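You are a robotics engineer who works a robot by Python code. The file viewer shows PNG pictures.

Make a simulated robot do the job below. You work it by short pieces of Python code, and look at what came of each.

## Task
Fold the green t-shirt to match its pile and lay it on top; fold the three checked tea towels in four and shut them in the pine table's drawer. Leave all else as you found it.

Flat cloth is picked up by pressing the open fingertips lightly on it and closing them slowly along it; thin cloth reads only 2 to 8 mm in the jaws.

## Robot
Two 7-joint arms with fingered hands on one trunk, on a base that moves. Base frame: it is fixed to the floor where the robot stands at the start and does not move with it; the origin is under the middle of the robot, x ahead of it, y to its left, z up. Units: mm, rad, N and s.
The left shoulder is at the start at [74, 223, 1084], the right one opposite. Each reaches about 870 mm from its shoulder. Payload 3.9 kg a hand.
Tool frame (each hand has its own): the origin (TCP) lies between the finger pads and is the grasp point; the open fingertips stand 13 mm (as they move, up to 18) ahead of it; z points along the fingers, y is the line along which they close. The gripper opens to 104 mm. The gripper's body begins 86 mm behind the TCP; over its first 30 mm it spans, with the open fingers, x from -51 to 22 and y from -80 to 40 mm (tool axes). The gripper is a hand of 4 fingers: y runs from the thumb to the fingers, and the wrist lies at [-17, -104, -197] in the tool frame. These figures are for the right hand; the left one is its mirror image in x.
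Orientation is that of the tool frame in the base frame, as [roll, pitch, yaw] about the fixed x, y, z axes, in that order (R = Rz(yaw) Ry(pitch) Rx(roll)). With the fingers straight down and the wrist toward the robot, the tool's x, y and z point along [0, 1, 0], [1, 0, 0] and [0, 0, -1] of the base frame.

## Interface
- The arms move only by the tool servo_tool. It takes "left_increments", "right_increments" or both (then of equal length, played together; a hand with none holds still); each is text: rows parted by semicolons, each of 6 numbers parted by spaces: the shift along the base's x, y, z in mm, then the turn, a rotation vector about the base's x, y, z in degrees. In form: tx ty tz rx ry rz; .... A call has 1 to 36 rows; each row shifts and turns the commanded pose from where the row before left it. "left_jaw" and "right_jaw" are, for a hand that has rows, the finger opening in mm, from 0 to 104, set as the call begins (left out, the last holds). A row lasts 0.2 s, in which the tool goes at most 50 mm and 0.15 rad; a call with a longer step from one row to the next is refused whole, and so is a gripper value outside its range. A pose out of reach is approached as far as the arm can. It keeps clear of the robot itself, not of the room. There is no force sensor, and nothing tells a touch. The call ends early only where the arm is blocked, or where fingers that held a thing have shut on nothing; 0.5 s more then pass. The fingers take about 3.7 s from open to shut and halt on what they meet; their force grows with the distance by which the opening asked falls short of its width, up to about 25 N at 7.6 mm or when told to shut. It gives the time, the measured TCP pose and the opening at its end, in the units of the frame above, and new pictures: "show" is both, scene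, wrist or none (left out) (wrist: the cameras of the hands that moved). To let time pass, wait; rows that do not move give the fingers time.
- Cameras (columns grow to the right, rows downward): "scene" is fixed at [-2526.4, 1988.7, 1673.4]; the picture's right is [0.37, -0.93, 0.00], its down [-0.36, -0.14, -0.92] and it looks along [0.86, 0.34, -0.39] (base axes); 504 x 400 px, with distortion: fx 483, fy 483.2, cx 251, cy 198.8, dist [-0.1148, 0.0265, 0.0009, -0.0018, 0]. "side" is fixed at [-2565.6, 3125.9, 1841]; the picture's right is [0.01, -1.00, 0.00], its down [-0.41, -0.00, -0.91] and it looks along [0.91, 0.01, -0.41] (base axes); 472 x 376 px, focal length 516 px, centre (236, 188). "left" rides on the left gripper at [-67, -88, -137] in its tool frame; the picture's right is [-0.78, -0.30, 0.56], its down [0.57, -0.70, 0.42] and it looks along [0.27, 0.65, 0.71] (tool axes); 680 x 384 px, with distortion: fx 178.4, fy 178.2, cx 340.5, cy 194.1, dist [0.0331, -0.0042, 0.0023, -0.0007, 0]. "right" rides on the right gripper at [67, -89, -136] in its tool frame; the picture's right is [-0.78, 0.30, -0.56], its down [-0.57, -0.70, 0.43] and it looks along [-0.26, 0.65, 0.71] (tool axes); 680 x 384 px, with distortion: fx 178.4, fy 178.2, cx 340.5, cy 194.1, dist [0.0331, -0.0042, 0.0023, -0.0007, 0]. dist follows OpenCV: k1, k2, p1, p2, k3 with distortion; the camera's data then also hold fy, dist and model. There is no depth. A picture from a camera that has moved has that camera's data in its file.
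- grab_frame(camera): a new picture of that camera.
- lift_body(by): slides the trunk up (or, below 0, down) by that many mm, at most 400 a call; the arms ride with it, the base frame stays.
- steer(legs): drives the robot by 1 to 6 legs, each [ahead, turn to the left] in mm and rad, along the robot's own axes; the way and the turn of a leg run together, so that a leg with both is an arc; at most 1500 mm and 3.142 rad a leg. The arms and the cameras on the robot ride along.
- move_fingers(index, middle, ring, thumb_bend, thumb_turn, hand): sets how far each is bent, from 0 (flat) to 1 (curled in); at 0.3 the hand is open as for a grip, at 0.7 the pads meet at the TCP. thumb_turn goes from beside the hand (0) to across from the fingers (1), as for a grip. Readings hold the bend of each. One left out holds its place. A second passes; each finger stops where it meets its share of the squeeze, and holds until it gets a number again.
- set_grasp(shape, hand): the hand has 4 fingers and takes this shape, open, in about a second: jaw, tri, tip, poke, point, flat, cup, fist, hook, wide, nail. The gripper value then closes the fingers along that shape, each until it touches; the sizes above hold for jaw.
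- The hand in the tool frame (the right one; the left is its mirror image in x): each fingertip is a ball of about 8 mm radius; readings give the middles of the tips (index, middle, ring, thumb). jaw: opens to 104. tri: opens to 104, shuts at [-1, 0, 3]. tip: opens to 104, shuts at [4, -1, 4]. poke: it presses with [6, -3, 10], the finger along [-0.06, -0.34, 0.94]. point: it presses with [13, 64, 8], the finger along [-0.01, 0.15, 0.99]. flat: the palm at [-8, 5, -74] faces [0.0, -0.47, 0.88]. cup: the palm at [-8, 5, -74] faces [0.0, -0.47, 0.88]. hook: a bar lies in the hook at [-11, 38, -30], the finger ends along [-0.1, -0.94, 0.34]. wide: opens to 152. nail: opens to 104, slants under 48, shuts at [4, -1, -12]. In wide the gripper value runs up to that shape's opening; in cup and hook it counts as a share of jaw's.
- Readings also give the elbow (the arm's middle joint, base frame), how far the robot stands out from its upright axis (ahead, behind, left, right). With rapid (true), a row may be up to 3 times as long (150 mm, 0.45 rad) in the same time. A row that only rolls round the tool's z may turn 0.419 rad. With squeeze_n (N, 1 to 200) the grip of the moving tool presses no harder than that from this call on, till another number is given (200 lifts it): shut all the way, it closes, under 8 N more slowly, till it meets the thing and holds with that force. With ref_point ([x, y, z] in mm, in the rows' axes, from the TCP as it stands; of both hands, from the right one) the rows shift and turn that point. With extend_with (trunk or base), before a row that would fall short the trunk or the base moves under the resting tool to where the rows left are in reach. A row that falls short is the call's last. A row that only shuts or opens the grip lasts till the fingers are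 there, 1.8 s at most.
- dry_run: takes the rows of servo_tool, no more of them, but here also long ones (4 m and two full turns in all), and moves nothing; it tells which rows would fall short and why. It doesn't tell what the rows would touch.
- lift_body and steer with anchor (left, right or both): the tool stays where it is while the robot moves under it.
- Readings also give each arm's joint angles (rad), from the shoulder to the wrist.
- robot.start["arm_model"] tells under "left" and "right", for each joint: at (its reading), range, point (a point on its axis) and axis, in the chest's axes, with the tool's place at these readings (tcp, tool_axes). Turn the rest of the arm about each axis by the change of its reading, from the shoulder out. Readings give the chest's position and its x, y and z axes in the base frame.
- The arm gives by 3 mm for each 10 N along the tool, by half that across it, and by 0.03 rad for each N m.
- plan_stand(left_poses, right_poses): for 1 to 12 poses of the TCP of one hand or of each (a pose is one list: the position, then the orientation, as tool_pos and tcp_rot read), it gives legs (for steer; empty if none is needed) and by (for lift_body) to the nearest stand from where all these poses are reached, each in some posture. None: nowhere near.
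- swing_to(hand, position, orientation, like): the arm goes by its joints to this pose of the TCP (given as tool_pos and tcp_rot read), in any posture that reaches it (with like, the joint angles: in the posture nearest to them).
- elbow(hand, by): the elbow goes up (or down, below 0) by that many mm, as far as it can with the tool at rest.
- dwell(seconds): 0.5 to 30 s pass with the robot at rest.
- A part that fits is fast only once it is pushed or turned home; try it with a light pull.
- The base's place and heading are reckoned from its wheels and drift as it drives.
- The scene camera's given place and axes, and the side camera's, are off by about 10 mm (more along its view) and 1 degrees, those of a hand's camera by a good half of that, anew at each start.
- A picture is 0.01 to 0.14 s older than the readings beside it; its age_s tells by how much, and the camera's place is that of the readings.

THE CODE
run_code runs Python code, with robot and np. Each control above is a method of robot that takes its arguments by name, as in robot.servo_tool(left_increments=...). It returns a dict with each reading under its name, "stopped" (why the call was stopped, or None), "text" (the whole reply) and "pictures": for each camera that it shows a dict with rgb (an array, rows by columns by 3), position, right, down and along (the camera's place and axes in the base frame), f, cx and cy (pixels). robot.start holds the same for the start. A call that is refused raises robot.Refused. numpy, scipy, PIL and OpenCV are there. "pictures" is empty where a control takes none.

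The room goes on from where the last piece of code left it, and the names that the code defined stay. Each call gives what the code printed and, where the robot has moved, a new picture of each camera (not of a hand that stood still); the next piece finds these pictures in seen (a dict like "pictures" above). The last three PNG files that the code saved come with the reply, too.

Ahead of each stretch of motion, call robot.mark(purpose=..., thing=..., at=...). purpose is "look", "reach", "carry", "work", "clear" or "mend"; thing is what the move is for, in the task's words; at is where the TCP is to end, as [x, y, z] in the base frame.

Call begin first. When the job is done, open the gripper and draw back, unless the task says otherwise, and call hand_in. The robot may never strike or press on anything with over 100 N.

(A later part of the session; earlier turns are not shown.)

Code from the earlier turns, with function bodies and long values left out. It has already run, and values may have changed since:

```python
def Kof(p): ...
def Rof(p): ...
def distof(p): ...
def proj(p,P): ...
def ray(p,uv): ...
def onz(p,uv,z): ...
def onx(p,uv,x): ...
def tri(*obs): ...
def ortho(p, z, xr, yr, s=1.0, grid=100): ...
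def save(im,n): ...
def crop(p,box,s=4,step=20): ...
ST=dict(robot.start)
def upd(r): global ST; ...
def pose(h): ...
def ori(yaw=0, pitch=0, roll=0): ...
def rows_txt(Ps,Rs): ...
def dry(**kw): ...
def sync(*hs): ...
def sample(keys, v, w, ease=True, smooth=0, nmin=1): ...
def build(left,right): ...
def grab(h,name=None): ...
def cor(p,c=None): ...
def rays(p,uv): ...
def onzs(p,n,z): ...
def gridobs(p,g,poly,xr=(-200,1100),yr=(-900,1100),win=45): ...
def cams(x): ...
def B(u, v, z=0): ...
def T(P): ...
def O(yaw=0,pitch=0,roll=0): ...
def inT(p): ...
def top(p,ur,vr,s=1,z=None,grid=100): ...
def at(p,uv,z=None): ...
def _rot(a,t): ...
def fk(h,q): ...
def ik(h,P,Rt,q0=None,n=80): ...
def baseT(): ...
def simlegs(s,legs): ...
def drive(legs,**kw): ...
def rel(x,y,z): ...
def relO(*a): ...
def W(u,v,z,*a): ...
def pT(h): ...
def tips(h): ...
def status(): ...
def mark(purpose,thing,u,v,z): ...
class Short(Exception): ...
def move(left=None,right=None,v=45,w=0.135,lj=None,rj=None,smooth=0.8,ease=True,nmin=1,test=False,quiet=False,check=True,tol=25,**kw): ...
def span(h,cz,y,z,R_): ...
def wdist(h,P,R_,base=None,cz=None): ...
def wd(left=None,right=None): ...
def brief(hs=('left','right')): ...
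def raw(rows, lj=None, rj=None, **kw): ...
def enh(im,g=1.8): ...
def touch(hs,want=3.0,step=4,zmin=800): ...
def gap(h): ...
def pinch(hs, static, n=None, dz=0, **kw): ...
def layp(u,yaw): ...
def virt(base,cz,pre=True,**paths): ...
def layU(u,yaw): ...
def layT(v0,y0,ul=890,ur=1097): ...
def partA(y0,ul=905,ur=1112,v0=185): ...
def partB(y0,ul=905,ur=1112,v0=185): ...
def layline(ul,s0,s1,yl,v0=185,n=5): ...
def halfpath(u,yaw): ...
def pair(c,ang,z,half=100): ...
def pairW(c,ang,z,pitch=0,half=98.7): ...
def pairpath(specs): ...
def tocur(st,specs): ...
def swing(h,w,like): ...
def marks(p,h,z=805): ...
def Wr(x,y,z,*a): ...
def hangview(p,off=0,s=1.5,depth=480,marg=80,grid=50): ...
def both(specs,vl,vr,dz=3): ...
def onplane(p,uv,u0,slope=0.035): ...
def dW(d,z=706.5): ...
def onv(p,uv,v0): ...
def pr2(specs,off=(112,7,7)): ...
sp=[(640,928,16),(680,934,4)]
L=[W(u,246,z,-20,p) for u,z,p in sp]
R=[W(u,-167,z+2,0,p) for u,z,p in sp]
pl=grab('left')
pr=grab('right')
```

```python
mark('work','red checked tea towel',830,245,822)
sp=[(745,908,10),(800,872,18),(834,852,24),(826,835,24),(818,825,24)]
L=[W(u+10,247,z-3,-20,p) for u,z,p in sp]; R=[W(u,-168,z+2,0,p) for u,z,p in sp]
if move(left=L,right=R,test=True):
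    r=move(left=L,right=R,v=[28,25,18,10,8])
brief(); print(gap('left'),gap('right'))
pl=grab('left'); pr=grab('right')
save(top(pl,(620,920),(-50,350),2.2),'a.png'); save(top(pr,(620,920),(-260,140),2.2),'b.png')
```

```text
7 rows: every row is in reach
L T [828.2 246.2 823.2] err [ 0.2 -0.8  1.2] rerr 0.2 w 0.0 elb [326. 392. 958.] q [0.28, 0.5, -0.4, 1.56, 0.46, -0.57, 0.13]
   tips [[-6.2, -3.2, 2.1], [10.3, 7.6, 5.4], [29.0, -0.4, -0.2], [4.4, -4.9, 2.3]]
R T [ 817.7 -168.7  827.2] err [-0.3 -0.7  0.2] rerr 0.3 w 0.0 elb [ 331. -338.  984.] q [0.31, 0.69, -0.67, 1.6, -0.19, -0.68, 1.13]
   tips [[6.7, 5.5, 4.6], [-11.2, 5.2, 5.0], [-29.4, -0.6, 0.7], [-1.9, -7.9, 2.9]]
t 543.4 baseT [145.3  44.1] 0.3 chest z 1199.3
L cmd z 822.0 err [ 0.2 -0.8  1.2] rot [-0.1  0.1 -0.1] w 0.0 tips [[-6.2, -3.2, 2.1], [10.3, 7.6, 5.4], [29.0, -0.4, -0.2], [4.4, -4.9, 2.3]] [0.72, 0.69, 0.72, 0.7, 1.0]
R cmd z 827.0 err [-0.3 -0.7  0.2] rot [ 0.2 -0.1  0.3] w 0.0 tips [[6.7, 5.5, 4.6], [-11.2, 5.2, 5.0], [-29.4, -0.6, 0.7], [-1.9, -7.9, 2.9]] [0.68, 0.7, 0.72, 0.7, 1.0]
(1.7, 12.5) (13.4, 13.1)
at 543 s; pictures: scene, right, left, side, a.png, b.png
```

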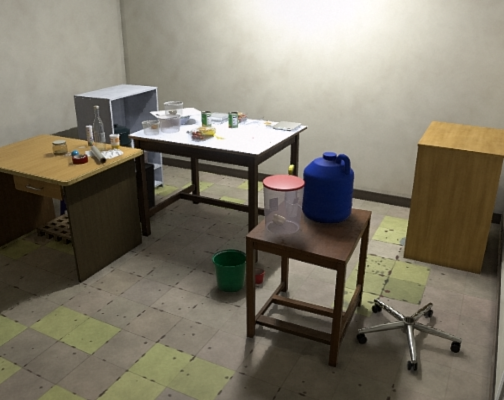

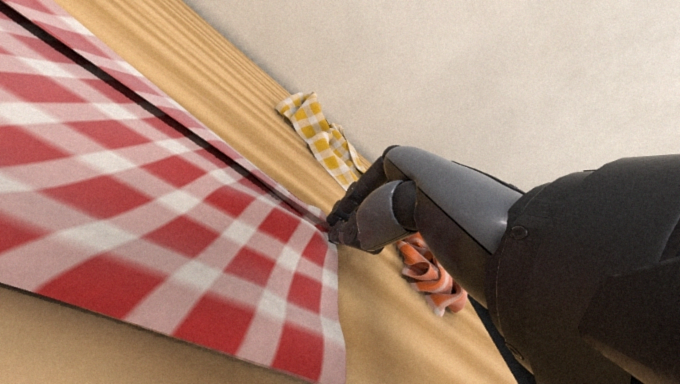

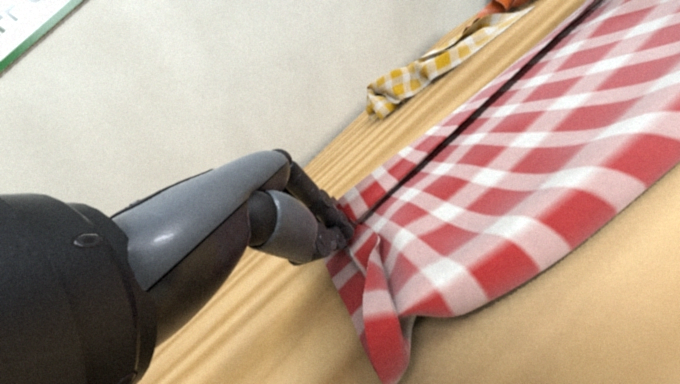

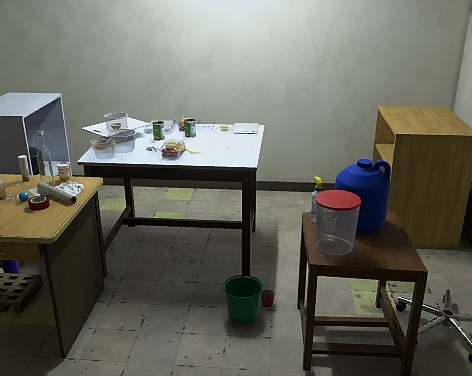

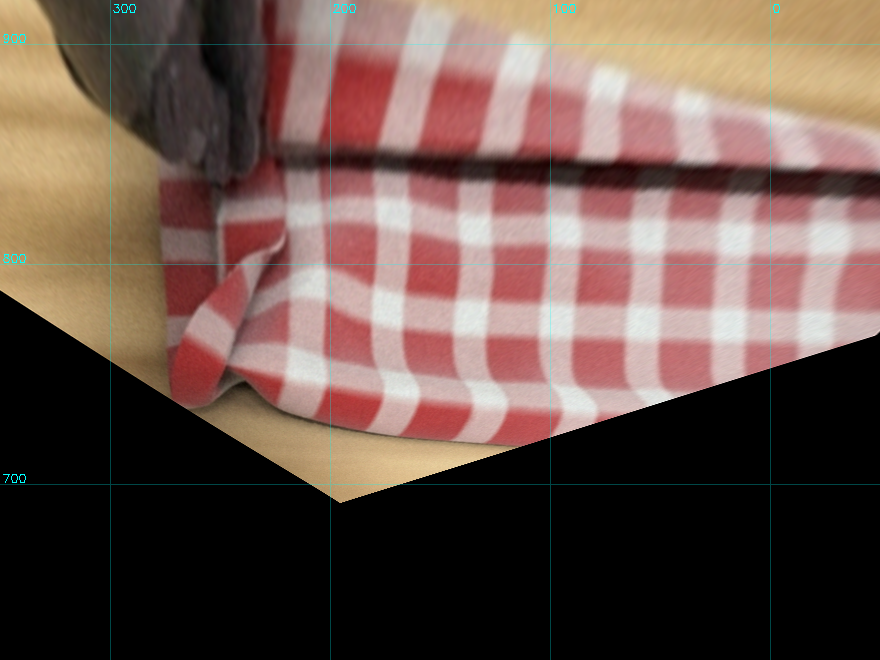

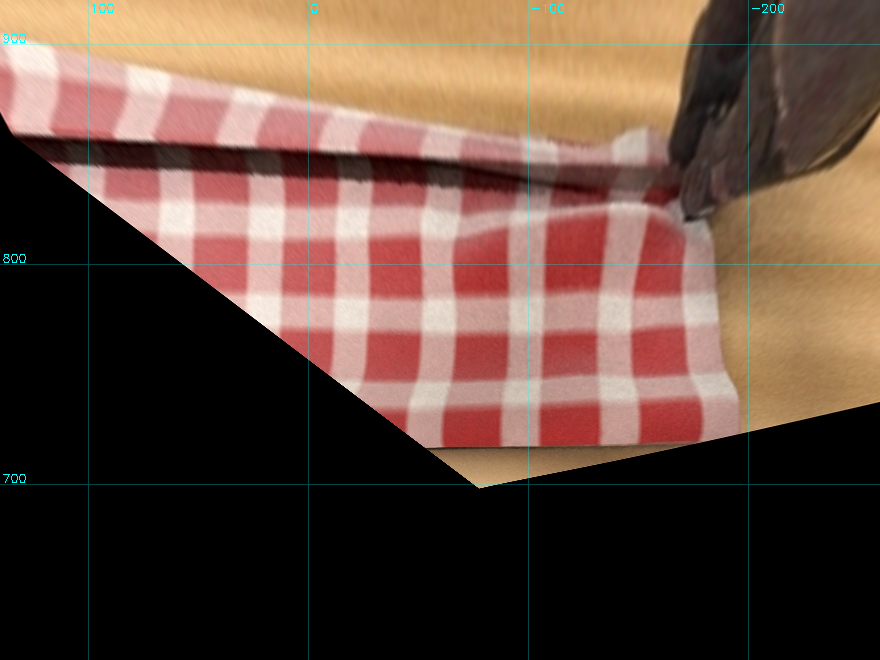

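```python
mark('mend','red checked tea towel',815,247,822)
sp=[(790,868,18),(735,915,10),(682,938,6)]
L=[W(u+8,247,z-3,-25,p) for u,z,p in sp]; R=[W(u,-168,z+2,0,p) for u,z,p in sp]
sp2=[(690,925,8),(735,903,12),(776,868,18),(800,842,20),(803,826,20)]
L2=[W(u+11,248,z-3,-35,p) for u,z,p in sp2]; R2=[W(u,-168,z+2,0,p) for u,z,p in sp2]
if move(left=L+L2,right=R+R2,test=True):
    r=move(left=L+L2,right=R+R2,v=[25,28,22,12,22,20,14,8])
brief(); print(gap('left'),gap('right'))
pl=grab('left'); pr=grab('right')
save(top(pl,(620,920),(-50,350),2.2),'a.png'); save(top(pr,(620,920),(-260,140),2.2),'b.png')
```

```text
11 rows: every row is in reach
L T [814.5 247.6 823.6] err [ 0.5 -0.4  0.6] rerr 0.1 w 0.0 elb [343. 423. 986.] q [0.35, 0.63, -0.41, 1.56, 0.98, -0.67, -0.31]
   tips [[-6.2, -3.2, 2.1], [11.3, 7.6, 6.0], [29.0, -0.4, -0.2], [4.4, -4.9, 2.3]]
R T [ 802.6 -168.6  827.5] err [-0.4 -0.6 -0.5] rerr 0.3 w 0.0 elb [ 332. -349.  994.] q [0.32, 0.74, -0.7, 1.67, -0.07, -0.77, 1.08]
   tips [[6.7, 5.5, 4.6], [-11.2, 5.2, 5.0], [-29.4, -0.6, 0.7], [-1.9, -7.9, 2.9]]
t 547.8 baseT [145.3  44.1] 0.3 chest z 1200.3
L cmd z 823.0 err [ 0.5 -0.4  0.6] rot [-0.1 -0.1  0.1] w 0.0 tips [[-6.2, -3.2, 2.1], [11.3, 7.6, 6.0], [29.0, -0.4, -0.2], [4.4, -4.9, 2.3]] [0.72, 0.68, 0.72, 0.7, 1.0]
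R cmd z 828.0 err [-0.4 -0.6 -0.5] rot [-0.1  0.2  0.1] w 0.0 tips [[6.7, 5.5, 4.6], [-11.2, 5.2, 5.0], [-29.4, -0.6, 0.7], [-1.9, -7.9, 2.9]] [0.67, 0.7, 0.72, 0.7, 1.0]
(1.7, 12.5) (13.4, 13.1)
at 548 s; pictures: scene, right, left, side, a.png, b.png
```

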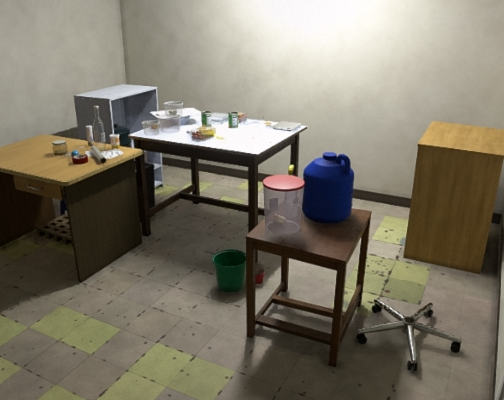

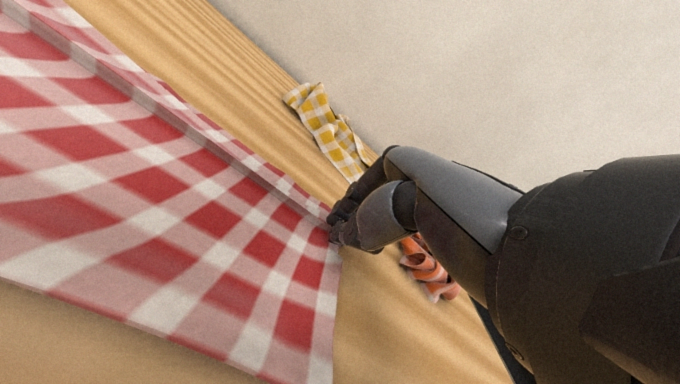

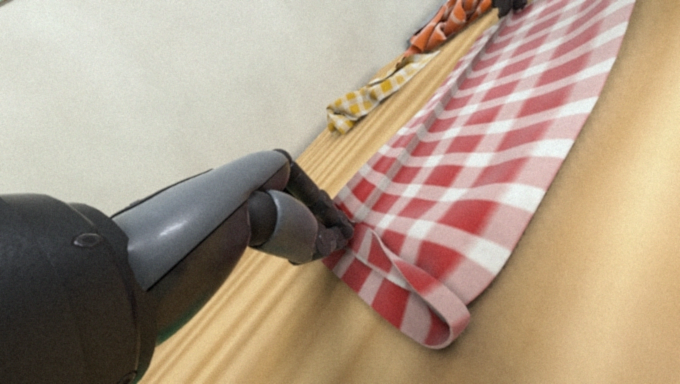

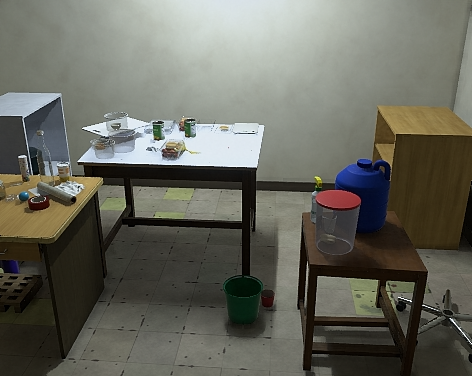

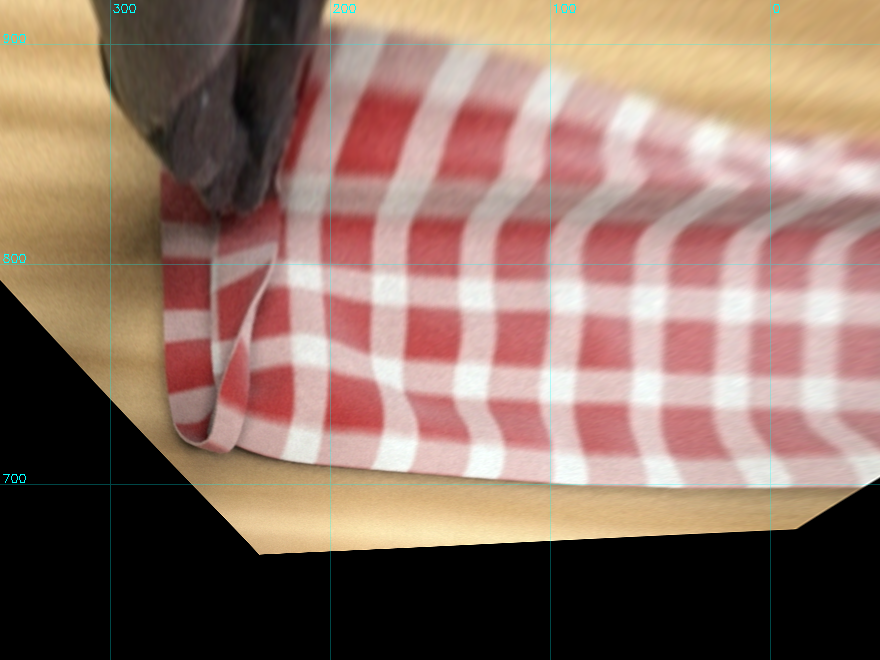

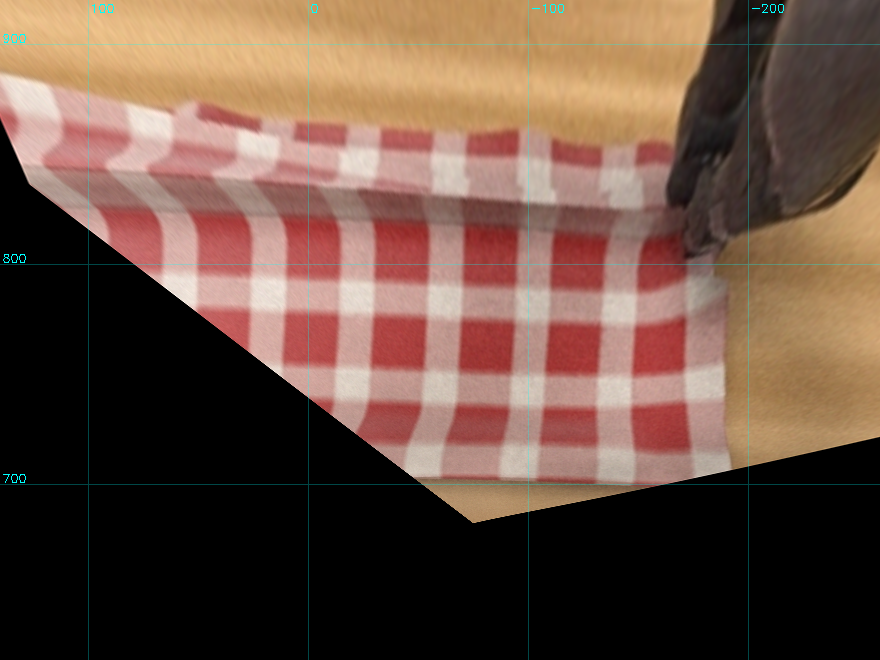

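```python
mark('clear','red checked tea towel',800,250,900)
raw({'left':[(0,0,-1),(0,0,0),(0,0,0),(0,0,0)],'right':[(1,0,-2),(1,0,0),(0,0,0),(0,0,0)]},lj=40,rj=40)
brief()
L=[W(812,250,850,-35,18),W(790,262,900,-55,5)]; R=[W(803,-168,855,0,18),W(800,-120,915,15,5)]
r=move(left=L,right=R,v=[15,28])
brief()
pl=grab('left'); pr=grab('right')
save(top(pl,(620,920),(-50,350),2.2),'a.png'); save(top(pr,(620,920),(-260,140),2.2),'b.png')
```

```text
L cmd z 822.0 err [ 0.3 -0.1  2.1] rot [ 0.  -0.1  0. ] w 40.9 tips [[-9.2, 28.2, 3.6], [11.1, 27.7, 3.9], [33.1, 27.8, 0.4], [-0.5, -28.2, 1.6]] [0.55, 0.55, 0.55, 0.54, 1.0]
R cmd z 826.0 err [ 0.5 -1.1  3.4] rot [-0.1  0.   0.1] w 41.2 tips [[9.5, 28.0, 3.7], [-11.7, 28.3, 4.2], [-31.4, 27.9, 0.4], [-0.3, -29.4, 2.2]] [0.55, 0.54, 0.55, 0.53, 1.0]
L T [790.4 261.6 901.1] err [ 0.4 -0.4  1.1] rerr 0.2 w 40.9 elb [ 393.  451. 1050.] q [0.59, 0.8, -0.42, 1.57, 1.32, -1.15, -0.53]
   tips [[-9.2, 28.2, 3.6], [11.1, 27.7, 3.9], [33.1, 27.8, 0.4], [-1.0, -29.9, 3.2]]
R T [ 799.6 -121.3  914.7] err [-0.4 -1.3 -0.3] rerr 0.3 w 39.4 elb [ 400. -367. 1066.] q [0.64, 0.89, -0.75, 1.81, 0.65, -1.04, 0.68]
   tips [[9.5, 28.0, 3.7], [-11.7, 28.3, 4.2], [-31.4, 27.9, 0.4], [-0.4, -30.1, 2.8]]
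t 551.0 baseT [145.3  44.1] 0.3 chest z 1200.4
L cmd z 900.0 err [ 0.4 -0.4  1.1] rot [-0.2  0.1  0. ] w 40.9 tips [[-9.2, 28.2, 3.6], [11.1, 27.7, 3.9], [33.1, 27.8, 0.4], [-1.0, -29.9, 3.2]] [0.55, 0.55, 0.55, 0.55, 1.0]
R cmd z 915.0 err [-0.4 -1.3 -0.3] rot [0.2 0.1 0.1] w 39.4 tips [[9.5, 28.0, 3.7], [-11.7, 28.3, 4.2], [-31.4, 27.9, 0.4], [-0.4, -30.1, 2.8]] [0.55, 0.54, 0.55, 0.56, 1.0]
at 551 s; pictures: scene, right, left, side, a.png, b.png
```

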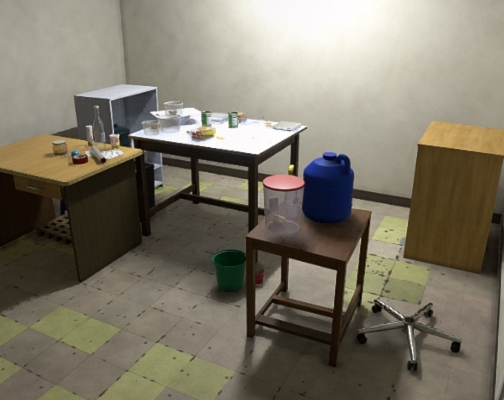

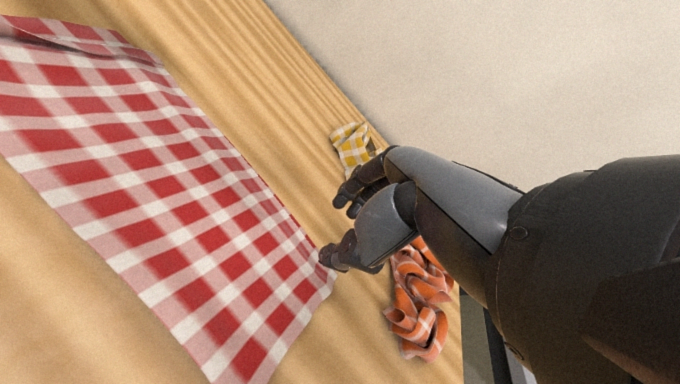

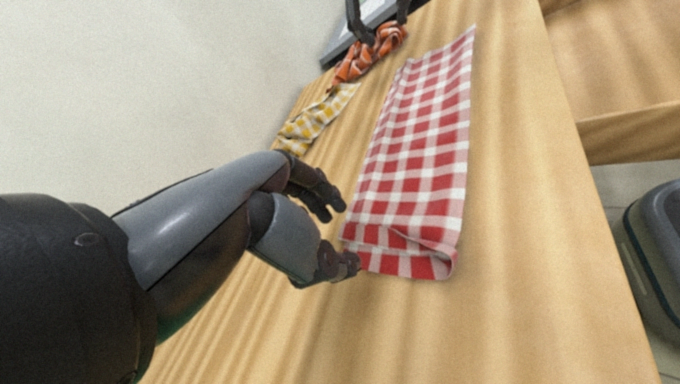

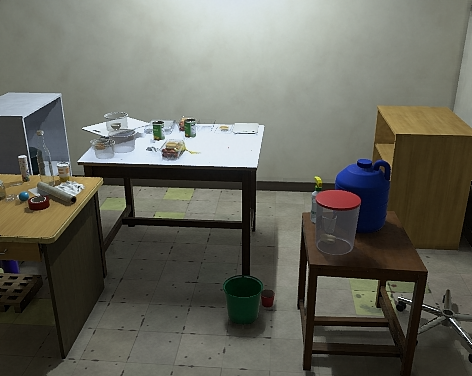

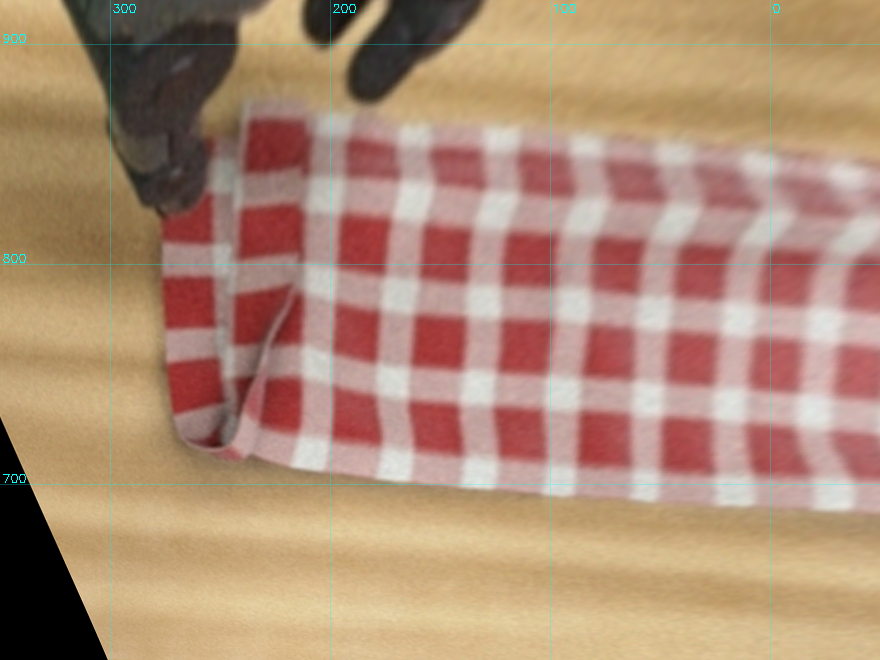

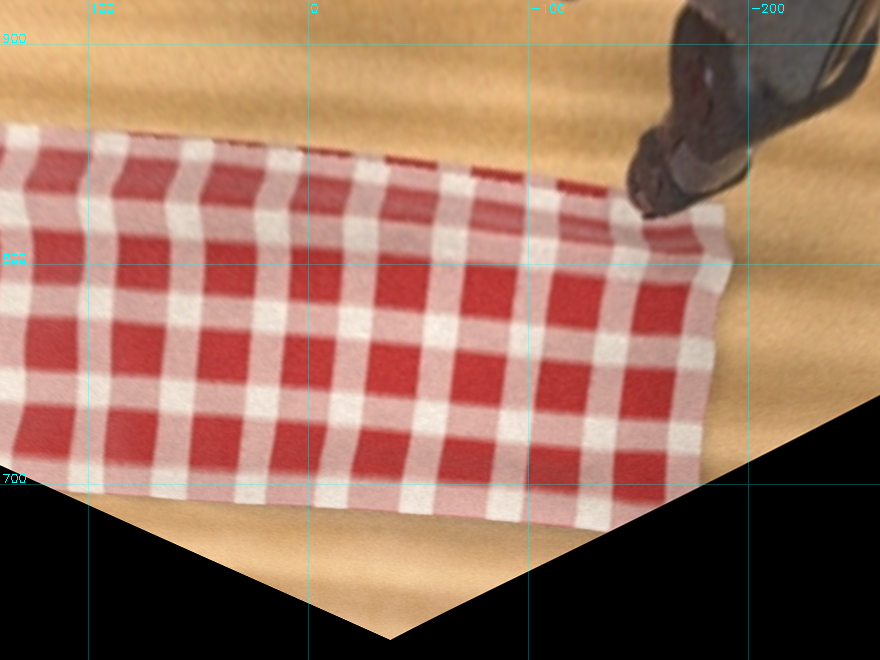

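```python
save(crop(pl,(330,200,480,300),6),'a.png'); save(crop(pr,(0,0,180,110),5),'b.png')
print(inT(pl)['position'], inT(pr)['position'])
```

```text
[ 683.6  298.8 1026. ] [ 685.5  -87.6 1041.4]
at 551 s; pictures: a.png, b.png
```

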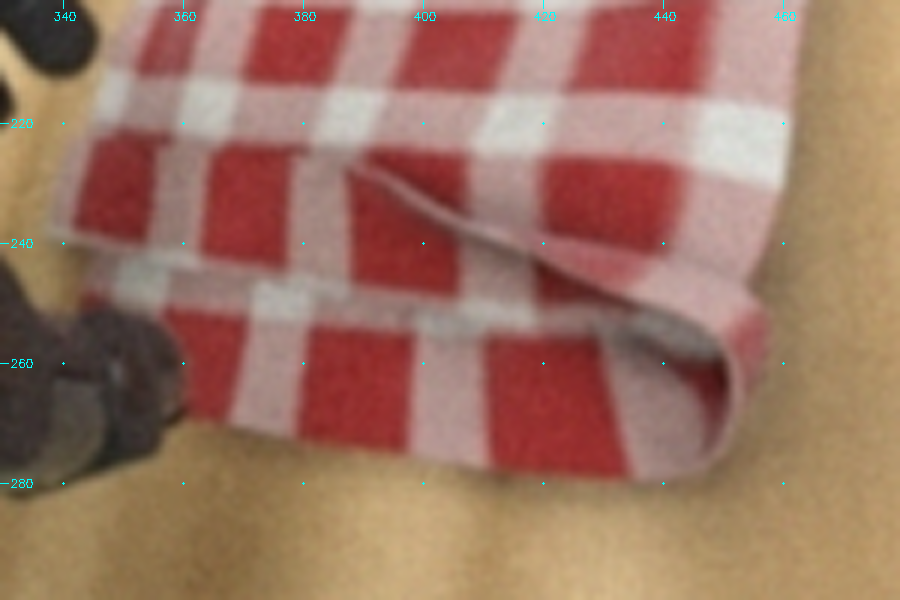

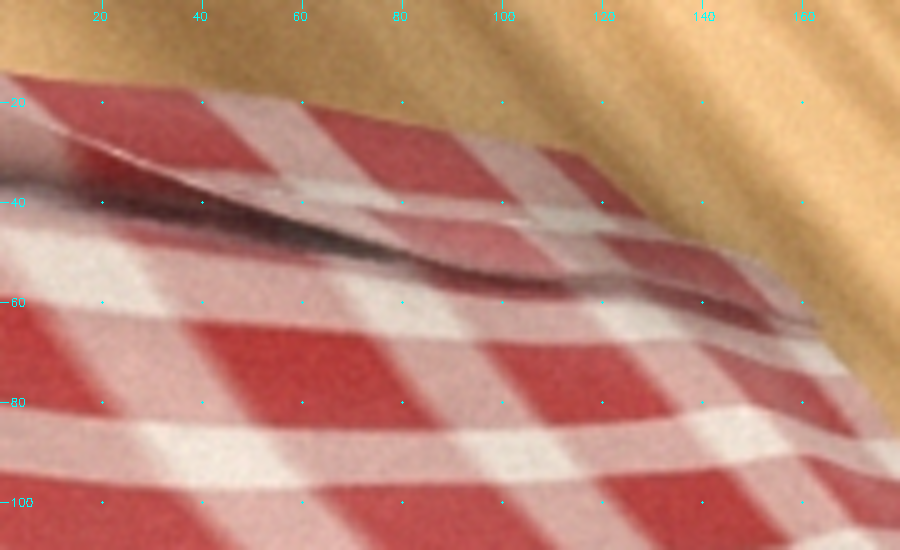

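```python
mark('work','red checked tea towel',825,320,826)
L=[W(765,232,860,-80,-8),W(758,222,826,-88,-12),W(765,245,823,-88,-12),W(800,275,823,-88,-12),W(822,296,823,-88,-12),W(826,320,826,-88,-12),W(790,305,865,-90,-4),W(745,275,880,-90,0)]
R=[W(815,-85,915,30,3),W(822,-60,915,40,2),W(828,-35,915,48,1),W(834,-10,915,56,0),W(840,15,915,63,0),W(845,45,912,70,0),W(848,80,908,77,0),W(850,120,900,84,0)]
if move(left=L,right=R,test=True):
    r=move(left=L,right=R,v=[30,20,14,16,16,16,25,25])
brief()
pl=grab('left'); pr=grab('right')
save(top(pl,(650,920),(80,380),3),'a.png'); save(top(pr,(650,920),(80,380),3),'b.png')
```

```text
13 rows: right hand would fall short: row 12, 13 (row 12: the arm is stretched; short by 7.0 mm and 0.017 rad; the last pose is in reach with the trunk moved by -100.0 mm; with extend_with the robot looks for a place from which the rows are in reach)
L cmd z 900.0 err [ 0.4 -0.4  1.1] rot [-0.2  0.1  0. ] w 40.9 tips [[-9.2, 28.2, 3.6], [11.1, 27.7, 3.9], [33.1, 27.8, 0.4], [-1.0, -29.9, 3.2]] [0.55, 0.55, 0.55, 0.55, 1.0]
R cmd z 915.0 err [-0.4 -1.3 -0.3] rot [0.2 0.1 0.1] w 39.4 tips [[9.5, 28.0, 3.7], [-11.7, 28.3, 4.2], [-31.4, 27.9, 0.4], [-0.4, -30.1, 2.8]] [0.55, 0.54, 0.55, 0.56, 1.0]
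at 551 s; pictures: scene, side, a.png, b.png
```

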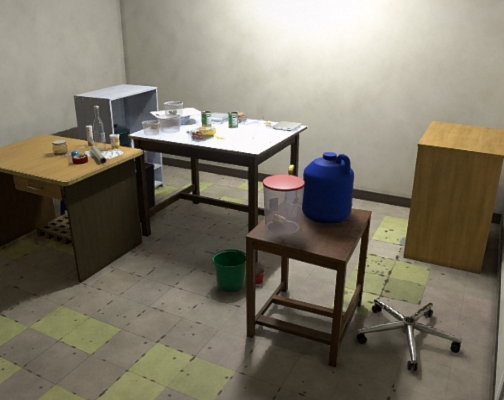

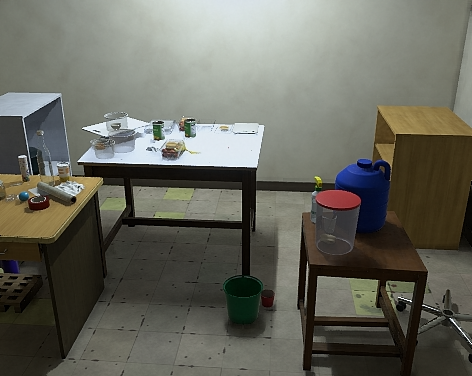

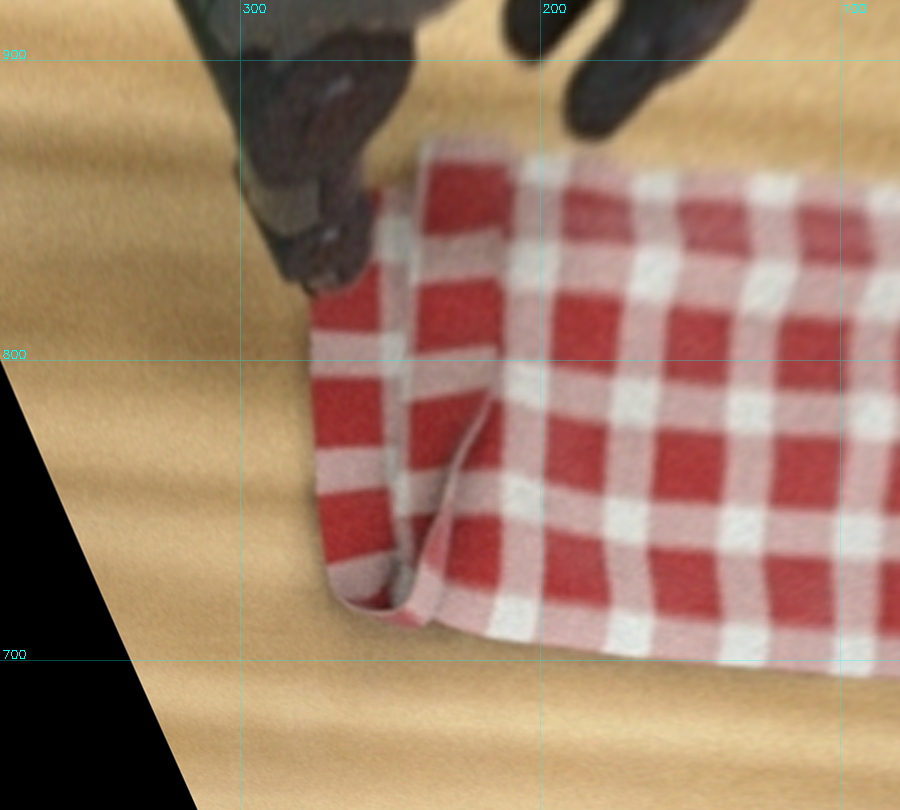

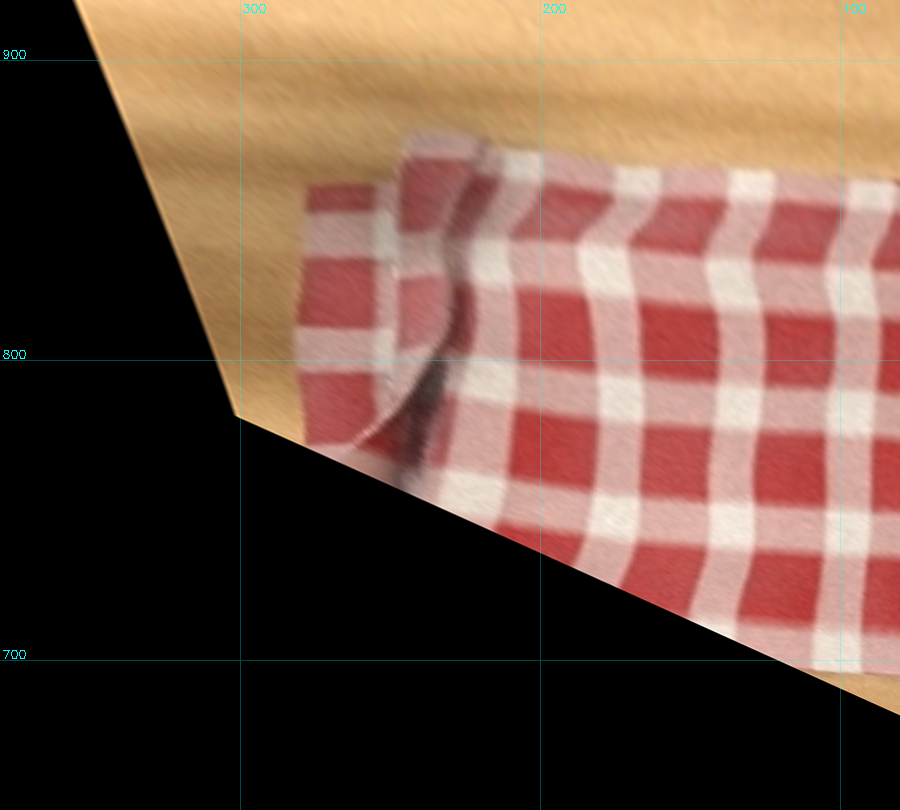

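```python
def flipW(un,v0,v1,sp=115,dun=0,z0=818):
    L=[];R=[]
    for s,zz in [(0,z0),(0.06,865),(0.28,965),(0.5,1000),(0.72,965),(0.94,865),(1,z0+10)]:
        v=v0+(v1-v0)*s; u=un+dun*s
        L.append(W(u,v,zz,-90,0)); R.append(W(u+sp,v,zz+6,90,0))
    return L,R
L,R=flipW(735,262,-172,115,-35)
for bu in (220,260,300):
  for cz in (1200,1130):
    print('--',bu,cz); 
    try: print(virt((bu,44,0),cz,left=L,right=R))
    except Exception as e: print(e)
```

```text
-- 220 1200
right hand would fall short: row 3, 4 (row 3: the arm is stretched; short by 30.0 mm and 0.105 rad; another posture of the arm reaches the last pose; 
-- 220 1130
right hand would fall short: row 3 (row 3: the arm is stretched; short by 13.0 mm and 0.052 rad; another posture of the arm reaches the last pose; wit
-- 260 1200
every row is in reach
-- 260 1130
every row is in reach
-- 300 1200
every row is in reach
-- 300 1130
every row is in reach
at 551 s; pictures: scene, side
```

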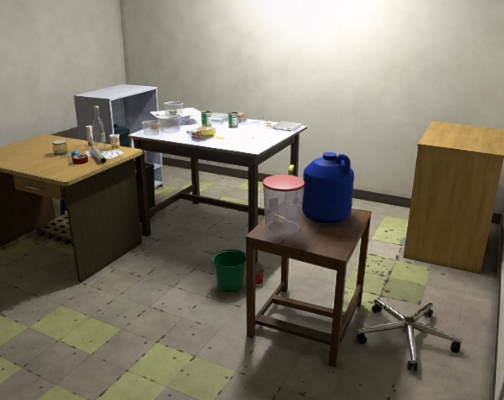

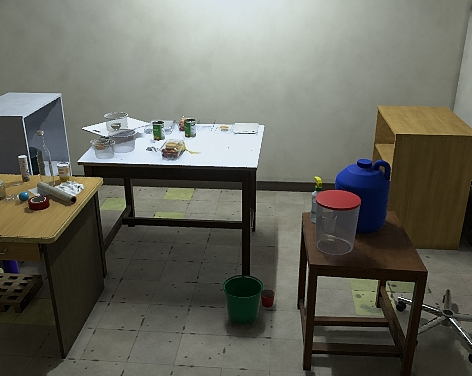

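```python
def slideW(vl,vr,u0=705):
    sp=[(u0,818,0),(640,828,0),(560,815,0),(490,760,-5),(440,715,-15),(390,690,-20)]
    return [W(u,vl,z,0,p) for u,z,p in sp],[W(u,vr,z+5,0,p) for u,z,p in sp]
L,R=slideW(20,-170)
for bu in (150,200,250,280):
  for cz in (1200,1130):
    print('--',bu,cz)
    virt((bu,44,0),cz,left=L,right=R)
print(robot.dwell.__doc__ if hasattr(robot.dwell,'__doc__') else '')
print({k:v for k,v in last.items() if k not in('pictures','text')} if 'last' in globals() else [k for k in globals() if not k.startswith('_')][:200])
```

```text
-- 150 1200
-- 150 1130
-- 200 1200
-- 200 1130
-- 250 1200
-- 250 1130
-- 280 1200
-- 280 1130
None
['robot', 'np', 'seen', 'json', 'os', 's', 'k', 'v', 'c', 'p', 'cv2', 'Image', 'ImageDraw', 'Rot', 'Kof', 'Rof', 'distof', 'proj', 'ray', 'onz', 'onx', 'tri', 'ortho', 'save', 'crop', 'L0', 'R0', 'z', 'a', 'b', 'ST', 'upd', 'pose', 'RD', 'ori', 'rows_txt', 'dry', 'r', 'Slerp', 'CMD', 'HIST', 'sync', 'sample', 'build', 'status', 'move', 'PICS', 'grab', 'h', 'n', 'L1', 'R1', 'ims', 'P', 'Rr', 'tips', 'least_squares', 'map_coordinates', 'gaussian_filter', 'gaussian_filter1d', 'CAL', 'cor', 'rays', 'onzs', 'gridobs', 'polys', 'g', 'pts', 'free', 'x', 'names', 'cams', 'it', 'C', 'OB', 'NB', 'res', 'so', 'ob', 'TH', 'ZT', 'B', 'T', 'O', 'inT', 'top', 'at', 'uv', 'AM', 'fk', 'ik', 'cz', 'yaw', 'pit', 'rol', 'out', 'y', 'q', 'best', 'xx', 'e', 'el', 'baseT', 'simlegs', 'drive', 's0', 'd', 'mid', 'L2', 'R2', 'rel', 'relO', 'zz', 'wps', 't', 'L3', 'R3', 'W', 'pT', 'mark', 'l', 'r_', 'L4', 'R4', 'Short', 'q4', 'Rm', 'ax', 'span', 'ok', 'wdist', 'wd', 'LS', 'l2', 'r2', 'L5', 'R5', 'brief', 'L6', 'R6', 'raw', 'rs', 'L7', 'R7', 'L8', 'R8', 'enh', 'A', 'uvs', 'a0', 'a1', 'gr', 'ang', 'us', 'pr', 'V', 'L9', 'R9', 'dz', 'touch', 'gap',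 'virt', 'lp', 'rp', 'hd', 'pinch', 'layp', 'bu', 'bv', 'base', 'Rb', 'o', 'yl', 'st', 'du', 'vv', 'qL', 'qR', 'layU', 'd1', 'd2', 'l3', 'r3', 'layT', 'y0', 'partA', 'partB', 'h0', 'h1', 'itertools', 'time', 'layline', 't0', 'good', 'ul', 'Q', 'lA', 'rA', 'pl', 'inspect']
at 551 s; pictures: scene, side
```

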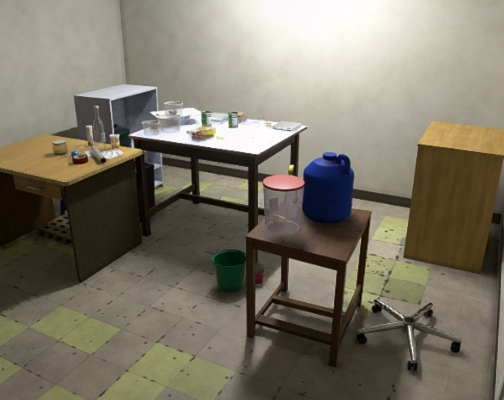

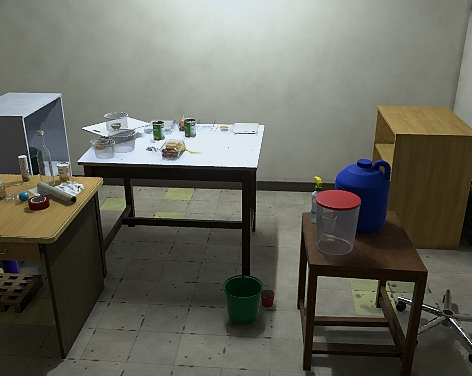

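```python
for bu in (150,200,250,280):
  for cz in (1200,1130):
    print('--',bu,cz,virt((bu,44,0),cz,left=L,right=R))
print({k:v for k,v in ST.items() if k not in('pictures','text')})
```

```text
-- 150 1200 every row is in reach
-- 150 1130 every row is in reach
-- 200 1200 every row is in reach
-- 200 1130 right hand would fall short: row 5, 6, 7, 8 (row 5: the arm would meet the robot's body; short by 37.0 mm and 0.0 rad; another posture of the arm reac
-- 250 1200 right hand would fall short: row 5, 6 (row 5: the arm would meet the robot's body; short by 24.0 mm and 0.0 rad; another posture of the arm reaches th
-- 250 1130 left hand would fall short: row 6, 7, 8 (row 6: the arm would meet the robot's body; short by 89.0 mm and 0.105 rad; another posture of the arm reache | right hand would fall short: row 4, 5, 6, 7, 8 (row 4: the arm would meet the robot's body; short by 10.0 mm and 0.0 rad; another posture of the arm r
-- 280 1200 right hand would fall short: row 5, 6, 7, 8 (row 5: the arm would meet the robot's body; short by 65.0 mm and 0.0 rad; another posture of the arm reac
-- 280 1130 left hand would fall short: row 5, 6, 7, 8 (row 5: the arm would meet the robot's body; short by 30.0 mm and 0.0 rad; another posture of the arm reach | right hand would fall short: row 4, 5, 6, 7, 8 (row 4: the arm would meet the robot's body; short by 37.0 mm and 0.0 rad; another posture of the arm r
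{'stopped': None, 'clock': 551.0, 'left_tool_pos': [808.4, 199.0, 901.1], 'left_tcp_rot': [3.052, 0.003, 0.533], 'left_width': 40.9, 'left_shape': 'jaw', 'left_bend': [0.55, 0.55, 0.55, 0.55, 1.0], 'left_fingertips': [[-9.2, 28.2, 3.6], [11.1, 27.7, 3.9], [33.1, 27.8, 0.4], [-1.0, -29.9, 3.2]], 'left_joint angles': [0.593, 0.798, -0.424, 1.566, 1.321, -1.148, -0.531], 'left_elbow': [427.0, 418.9, 1050.0], 'right_tool_pos': [787.7, -183.5, 914.7], 'right_tcp_rot': [3.056, -0.004, 1.756], 'right_width': 39.4, 'right_shape': 'jaw', 'right_bend': [0.55, 0.54, 0.55, 0.56, 1.0], 'right_fingertips': [[9.5, 28.0, 3.7], [-11.7, 28.3, 4.2], [-31.4, 27.9, 0.4], [-0.4, -30.1, 2.8]], 'right_joint angles': [0.639, 0.89, -0.754, 1.81, 0.646, -1.038, 0.682], 'right_elbow': [370.1, -397.0, 1065.9], 'trunk travel left (down, up)': [-652.0, 288.0], 'robot x, y, heading': [148.3, 32.6, -0.073], 'stands out': [720.0, 240.0, 480.0, 500.0], 'chest position': [150.3, 34.6, 1200.4], 'chest axes': [[0.9974, -0.0715, -0.0003], [0.0715, 0.9974, 0.0001], [0.0003, -0.0002, 1.0]], 'arm_model': {'left': {'at': [0.1775, -0.11502, -0.5243, 2.29266, -0.37193, -1.9073, 0.35465], 'range': [[-1.15192, 2.96706], [-0.40143, 2.56563], [-2.56563, 2.56563], [0.03491, 2.51327], [-2.86234, 2.86234], [-2.00713, 2.00713], [-3.00197, 3.00197]], 'point': [[69.9, 153.7, 0.1], [73.5, 223.1, 0.4], [87.5, 212.8, -84.6], [144.6, 172.5, -276.9], [219.5, 123.5, -207.9], [353.7, 105.3, -10.0], [387.0, 105.3, -53.8]], 'axis': [[0.0, -0.9554, -0.2954], [0.9843, -0.0522, 0.1689], [-0.1618, 0.1191, 0.9796], [-0.5543, -0.8322, 0.0096], [-0.5059, 0.3277, -0.7979], [-0.2762, -0.9379, -0.2101], [-0.6043, -0.0005, 0.7967]], 'slides': [False, False, False, False, False, False, False], 'tcp': [458.8, 88.5, -206.2], 'tool_axes': [[-0.0005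, 1.0, 0.0002], [1.0, 0.0005, 0.0032], [0.0032, 0.0002, -1.0]]}, 'right': {'at': [-0.24993, 0.91787, 0.38851, 2.44364, 0.917, -1.50098, 0.41923], 'range': [[-1.15192, 2.96706], [-0.40143, 2.56563], [-2.56563, 2.56563], [0.03491, 2.51327], [-2.86234, 2.86234], [-2.00713, 2.00713], [-3.00197, 3.00197]], 'point': [[69.9, -153.4, 0.1], [64.8, -222.7, 0.7], [47.3, -291.0, -49.9], [34.8, -459.2, -165.7], [136.2, -436.4, -121.0], [334.1, -397.4, 8.6], [367.3, -396.9, -35.3]], 'axis': [[0.0, -0.9553, 0.2956], [-0.9689, 0.0731, 0.2362], [-0.2016, -0.7869, -0.5832], [-0.2346, -0.5393, 0.8088], [0.7656, 0.4102, 0.4956], [0.3329, -0.9118, 0.2405], [0.6026, 0.0095, -0.798]], 'slides': [False, False, False, False, False, False, False], 'tcp': [438.6, -378.7, -187.7], 'tool_axes': [[-0.0087, 0.9999, 0.0053], [1.0, 0.0087, 0.001], [0.001, 0.0053, -1.0]]}}, "left joints allow a turn about the tool's z of": [1.222, -2.443], "right joints allow a turn about the tool's z of": [1.571, -2.094], 'left hand out of reach, approached as far as the arm can': 'row 8 (row 8: joint 4 at its end (1 is at the shoulder); short by 18.0 mm and 0.017 rad)'}
at 551 s; pictures: scene, side
```

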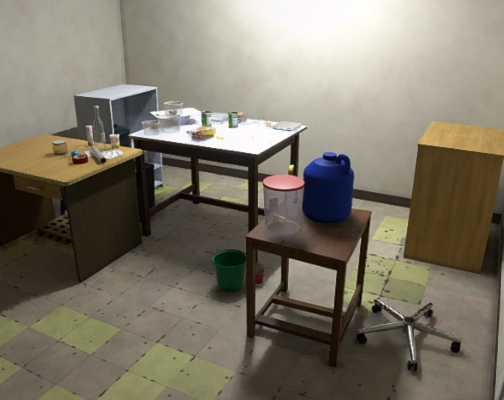

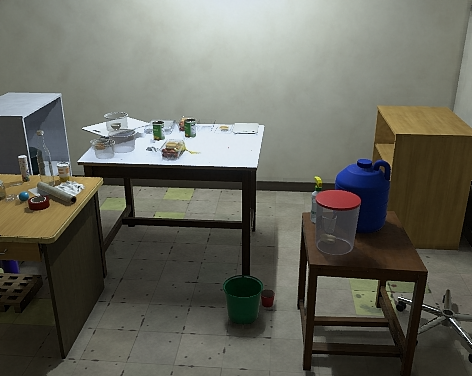

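```python
mark('reach','red checked tea towel',790,262,900)
r=drive([[112,0]],anchor='both')
status()
pl=grab('left'); pr=grab('right')
save(top(pl,(650,920),(80,380),3),'a.png')
```

```text
steer None baseT [259.7  47.5] 0.7048056122440994 out [600.0, 240.0, 530.0, 540.0]
L T [791.7 263.3 900.3] err [0. 0. 0.] rerr 0.0 w 40.9 elb [ 411.  502. 1040.] q [0.22, 0.97, -0.29, 2.04, 1.28, -1.11, -0.37]
   tips [[-9.2, 28.2, 3.6], [11.1, 27.7, 3.9], [33.1, 27.8, 0.4], [-1.0, -29.9, 3.2]]
R T [ 801.8 -120.2  914. ] err [0. 0. 0.] rerr 0.0 w 39.4 elb [ 440. -412. 1067.] q [0.36, 1.07, -0.68, 2.23, 0.51, -1.1, 0.86]
   tips [[9.5, 28.0, 3.7], [-11.7, 28.3, 4.2], [-31.4, 27.9, 0.4], [-0.4, -30.1, 2.8]]
t 553.8 baseT [259.7  47.5] 0.7 chest z 1199.1
at 554 s; pictures: scene, side, a.png
```

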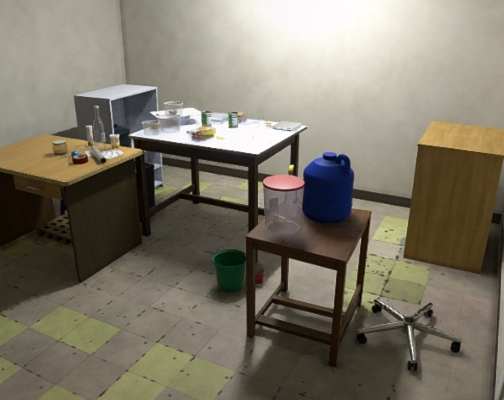

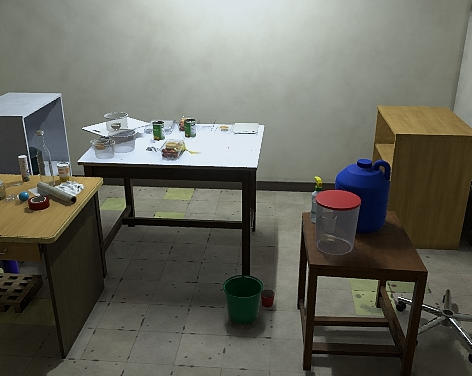

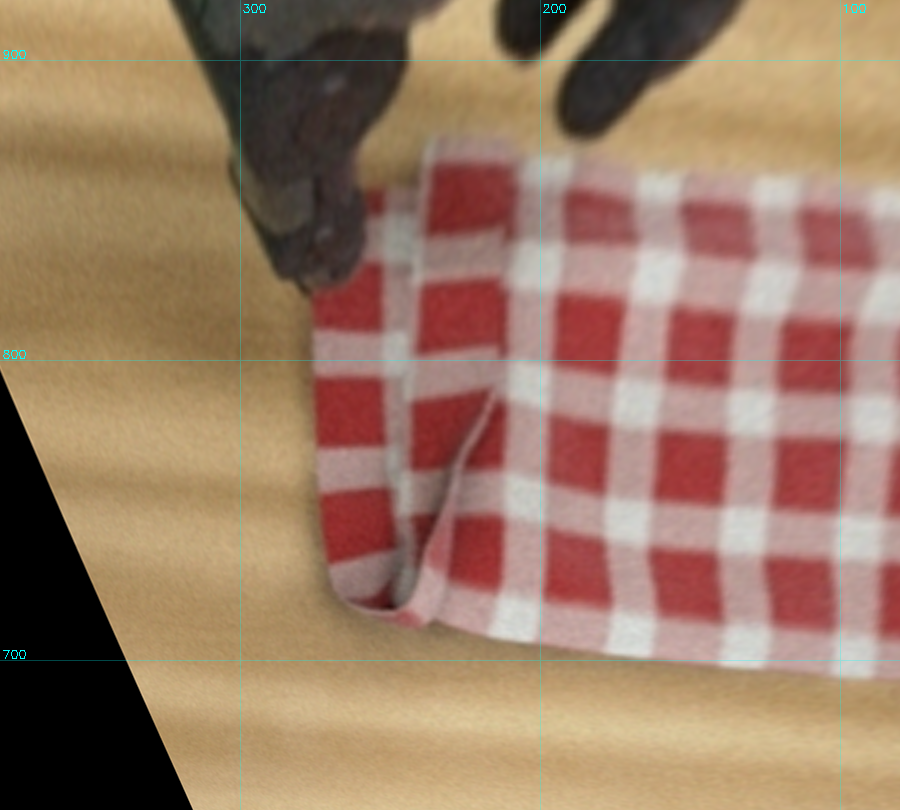

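```python
mark('work','red checked tea towel',830,322,826)
L=[W(760,232,860,-80,-8),W(747,222,827,-88,-12),W(752,250,823.5,-88,-12),W(800,268,823.5,-88,-12),W(826,288,823.5,-88,-12),W(832,322,826,-88,-12),W(795,305,868,-90,-4),W(742,272,880,-90,0)]
R=[W(815,-85,915,30,3),W(822,-60,915,40,2),W(828,-35,915,48,1),W(834,-10,915,56,0),W(840,15,915,63,0),W(845,45,912,70,0),W(848,80,908,77,0),W(850,120,900,84,0)]
if move(left=L,right=R,test=True):
    r=move(left=L,right=R,v=[30,20,14,16,16,16,25,25])
brief()
pl=grab('left'); pr=grab('right')
save(top(pl,(650,920),(80,380),3),'a.png'); save(top(pr,(650,920),(80,380),3),'b.png')
```

```text
14 rows: every row is in reach
L T [741.6 272.2 880. ] err [-0.4  0.2  0. ] rerr 0.3 w 40.9 elb [ 431.  507. 1061.] q [0.33, 1.03, -0.36, 1.95, 1.62, -1.37, -0.97]
   tips [[-9.2, 28.2, 3.6], [11.1, 27.7, 3.9], [33.1, 27.8, 0.4], [-1.0, -29.9, 3.2]]
R T [849.1 120.  900.2] err [-0.9 -0.   0.2] rerr 0.2 w 39.4 elb [ 606. -236. 1090.] q [1.03, 0.48, -0.96, 1.46, 1.4, -1.1, -0.49]
   tips [[9.5, 28.0, 3.7], [-11.7, 28.3, 4.2], [-31.4, 27.9, 0.4], [-0.4, -30.1, 2.8]]
t 558.7 baseT [259.5  47.4] 0.6 chest z 1199.1
L cmd z 880.0 err [-0.4  0.2  0. ] rot [ 0.2  0.2 -0.1] w 40.9 tips [[-9.2, 28.2, 3.6], [11.1, 27.7, 3.9], [33.1, 27.8, 0.4], [-1.0, -29.9, 3.2]] [0.55, 0.55, 0.55, 0.55, 1.0]
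R cmd z 900.0 err [-0.9 -0.   0.2] rot [0.1 0.1 0.1] w 39.4 tips [[9.5, 28.0, 3.7], [-11.7, 28.3, 4.2], [-31.4, 27.9, 0.4], [-0.4, -30.1, 2.8]] [0.55, 0.54, 0.55, 0.56, 1.0]
at 559 s; pictures: scene, right, left, side, a.png, b.png
```

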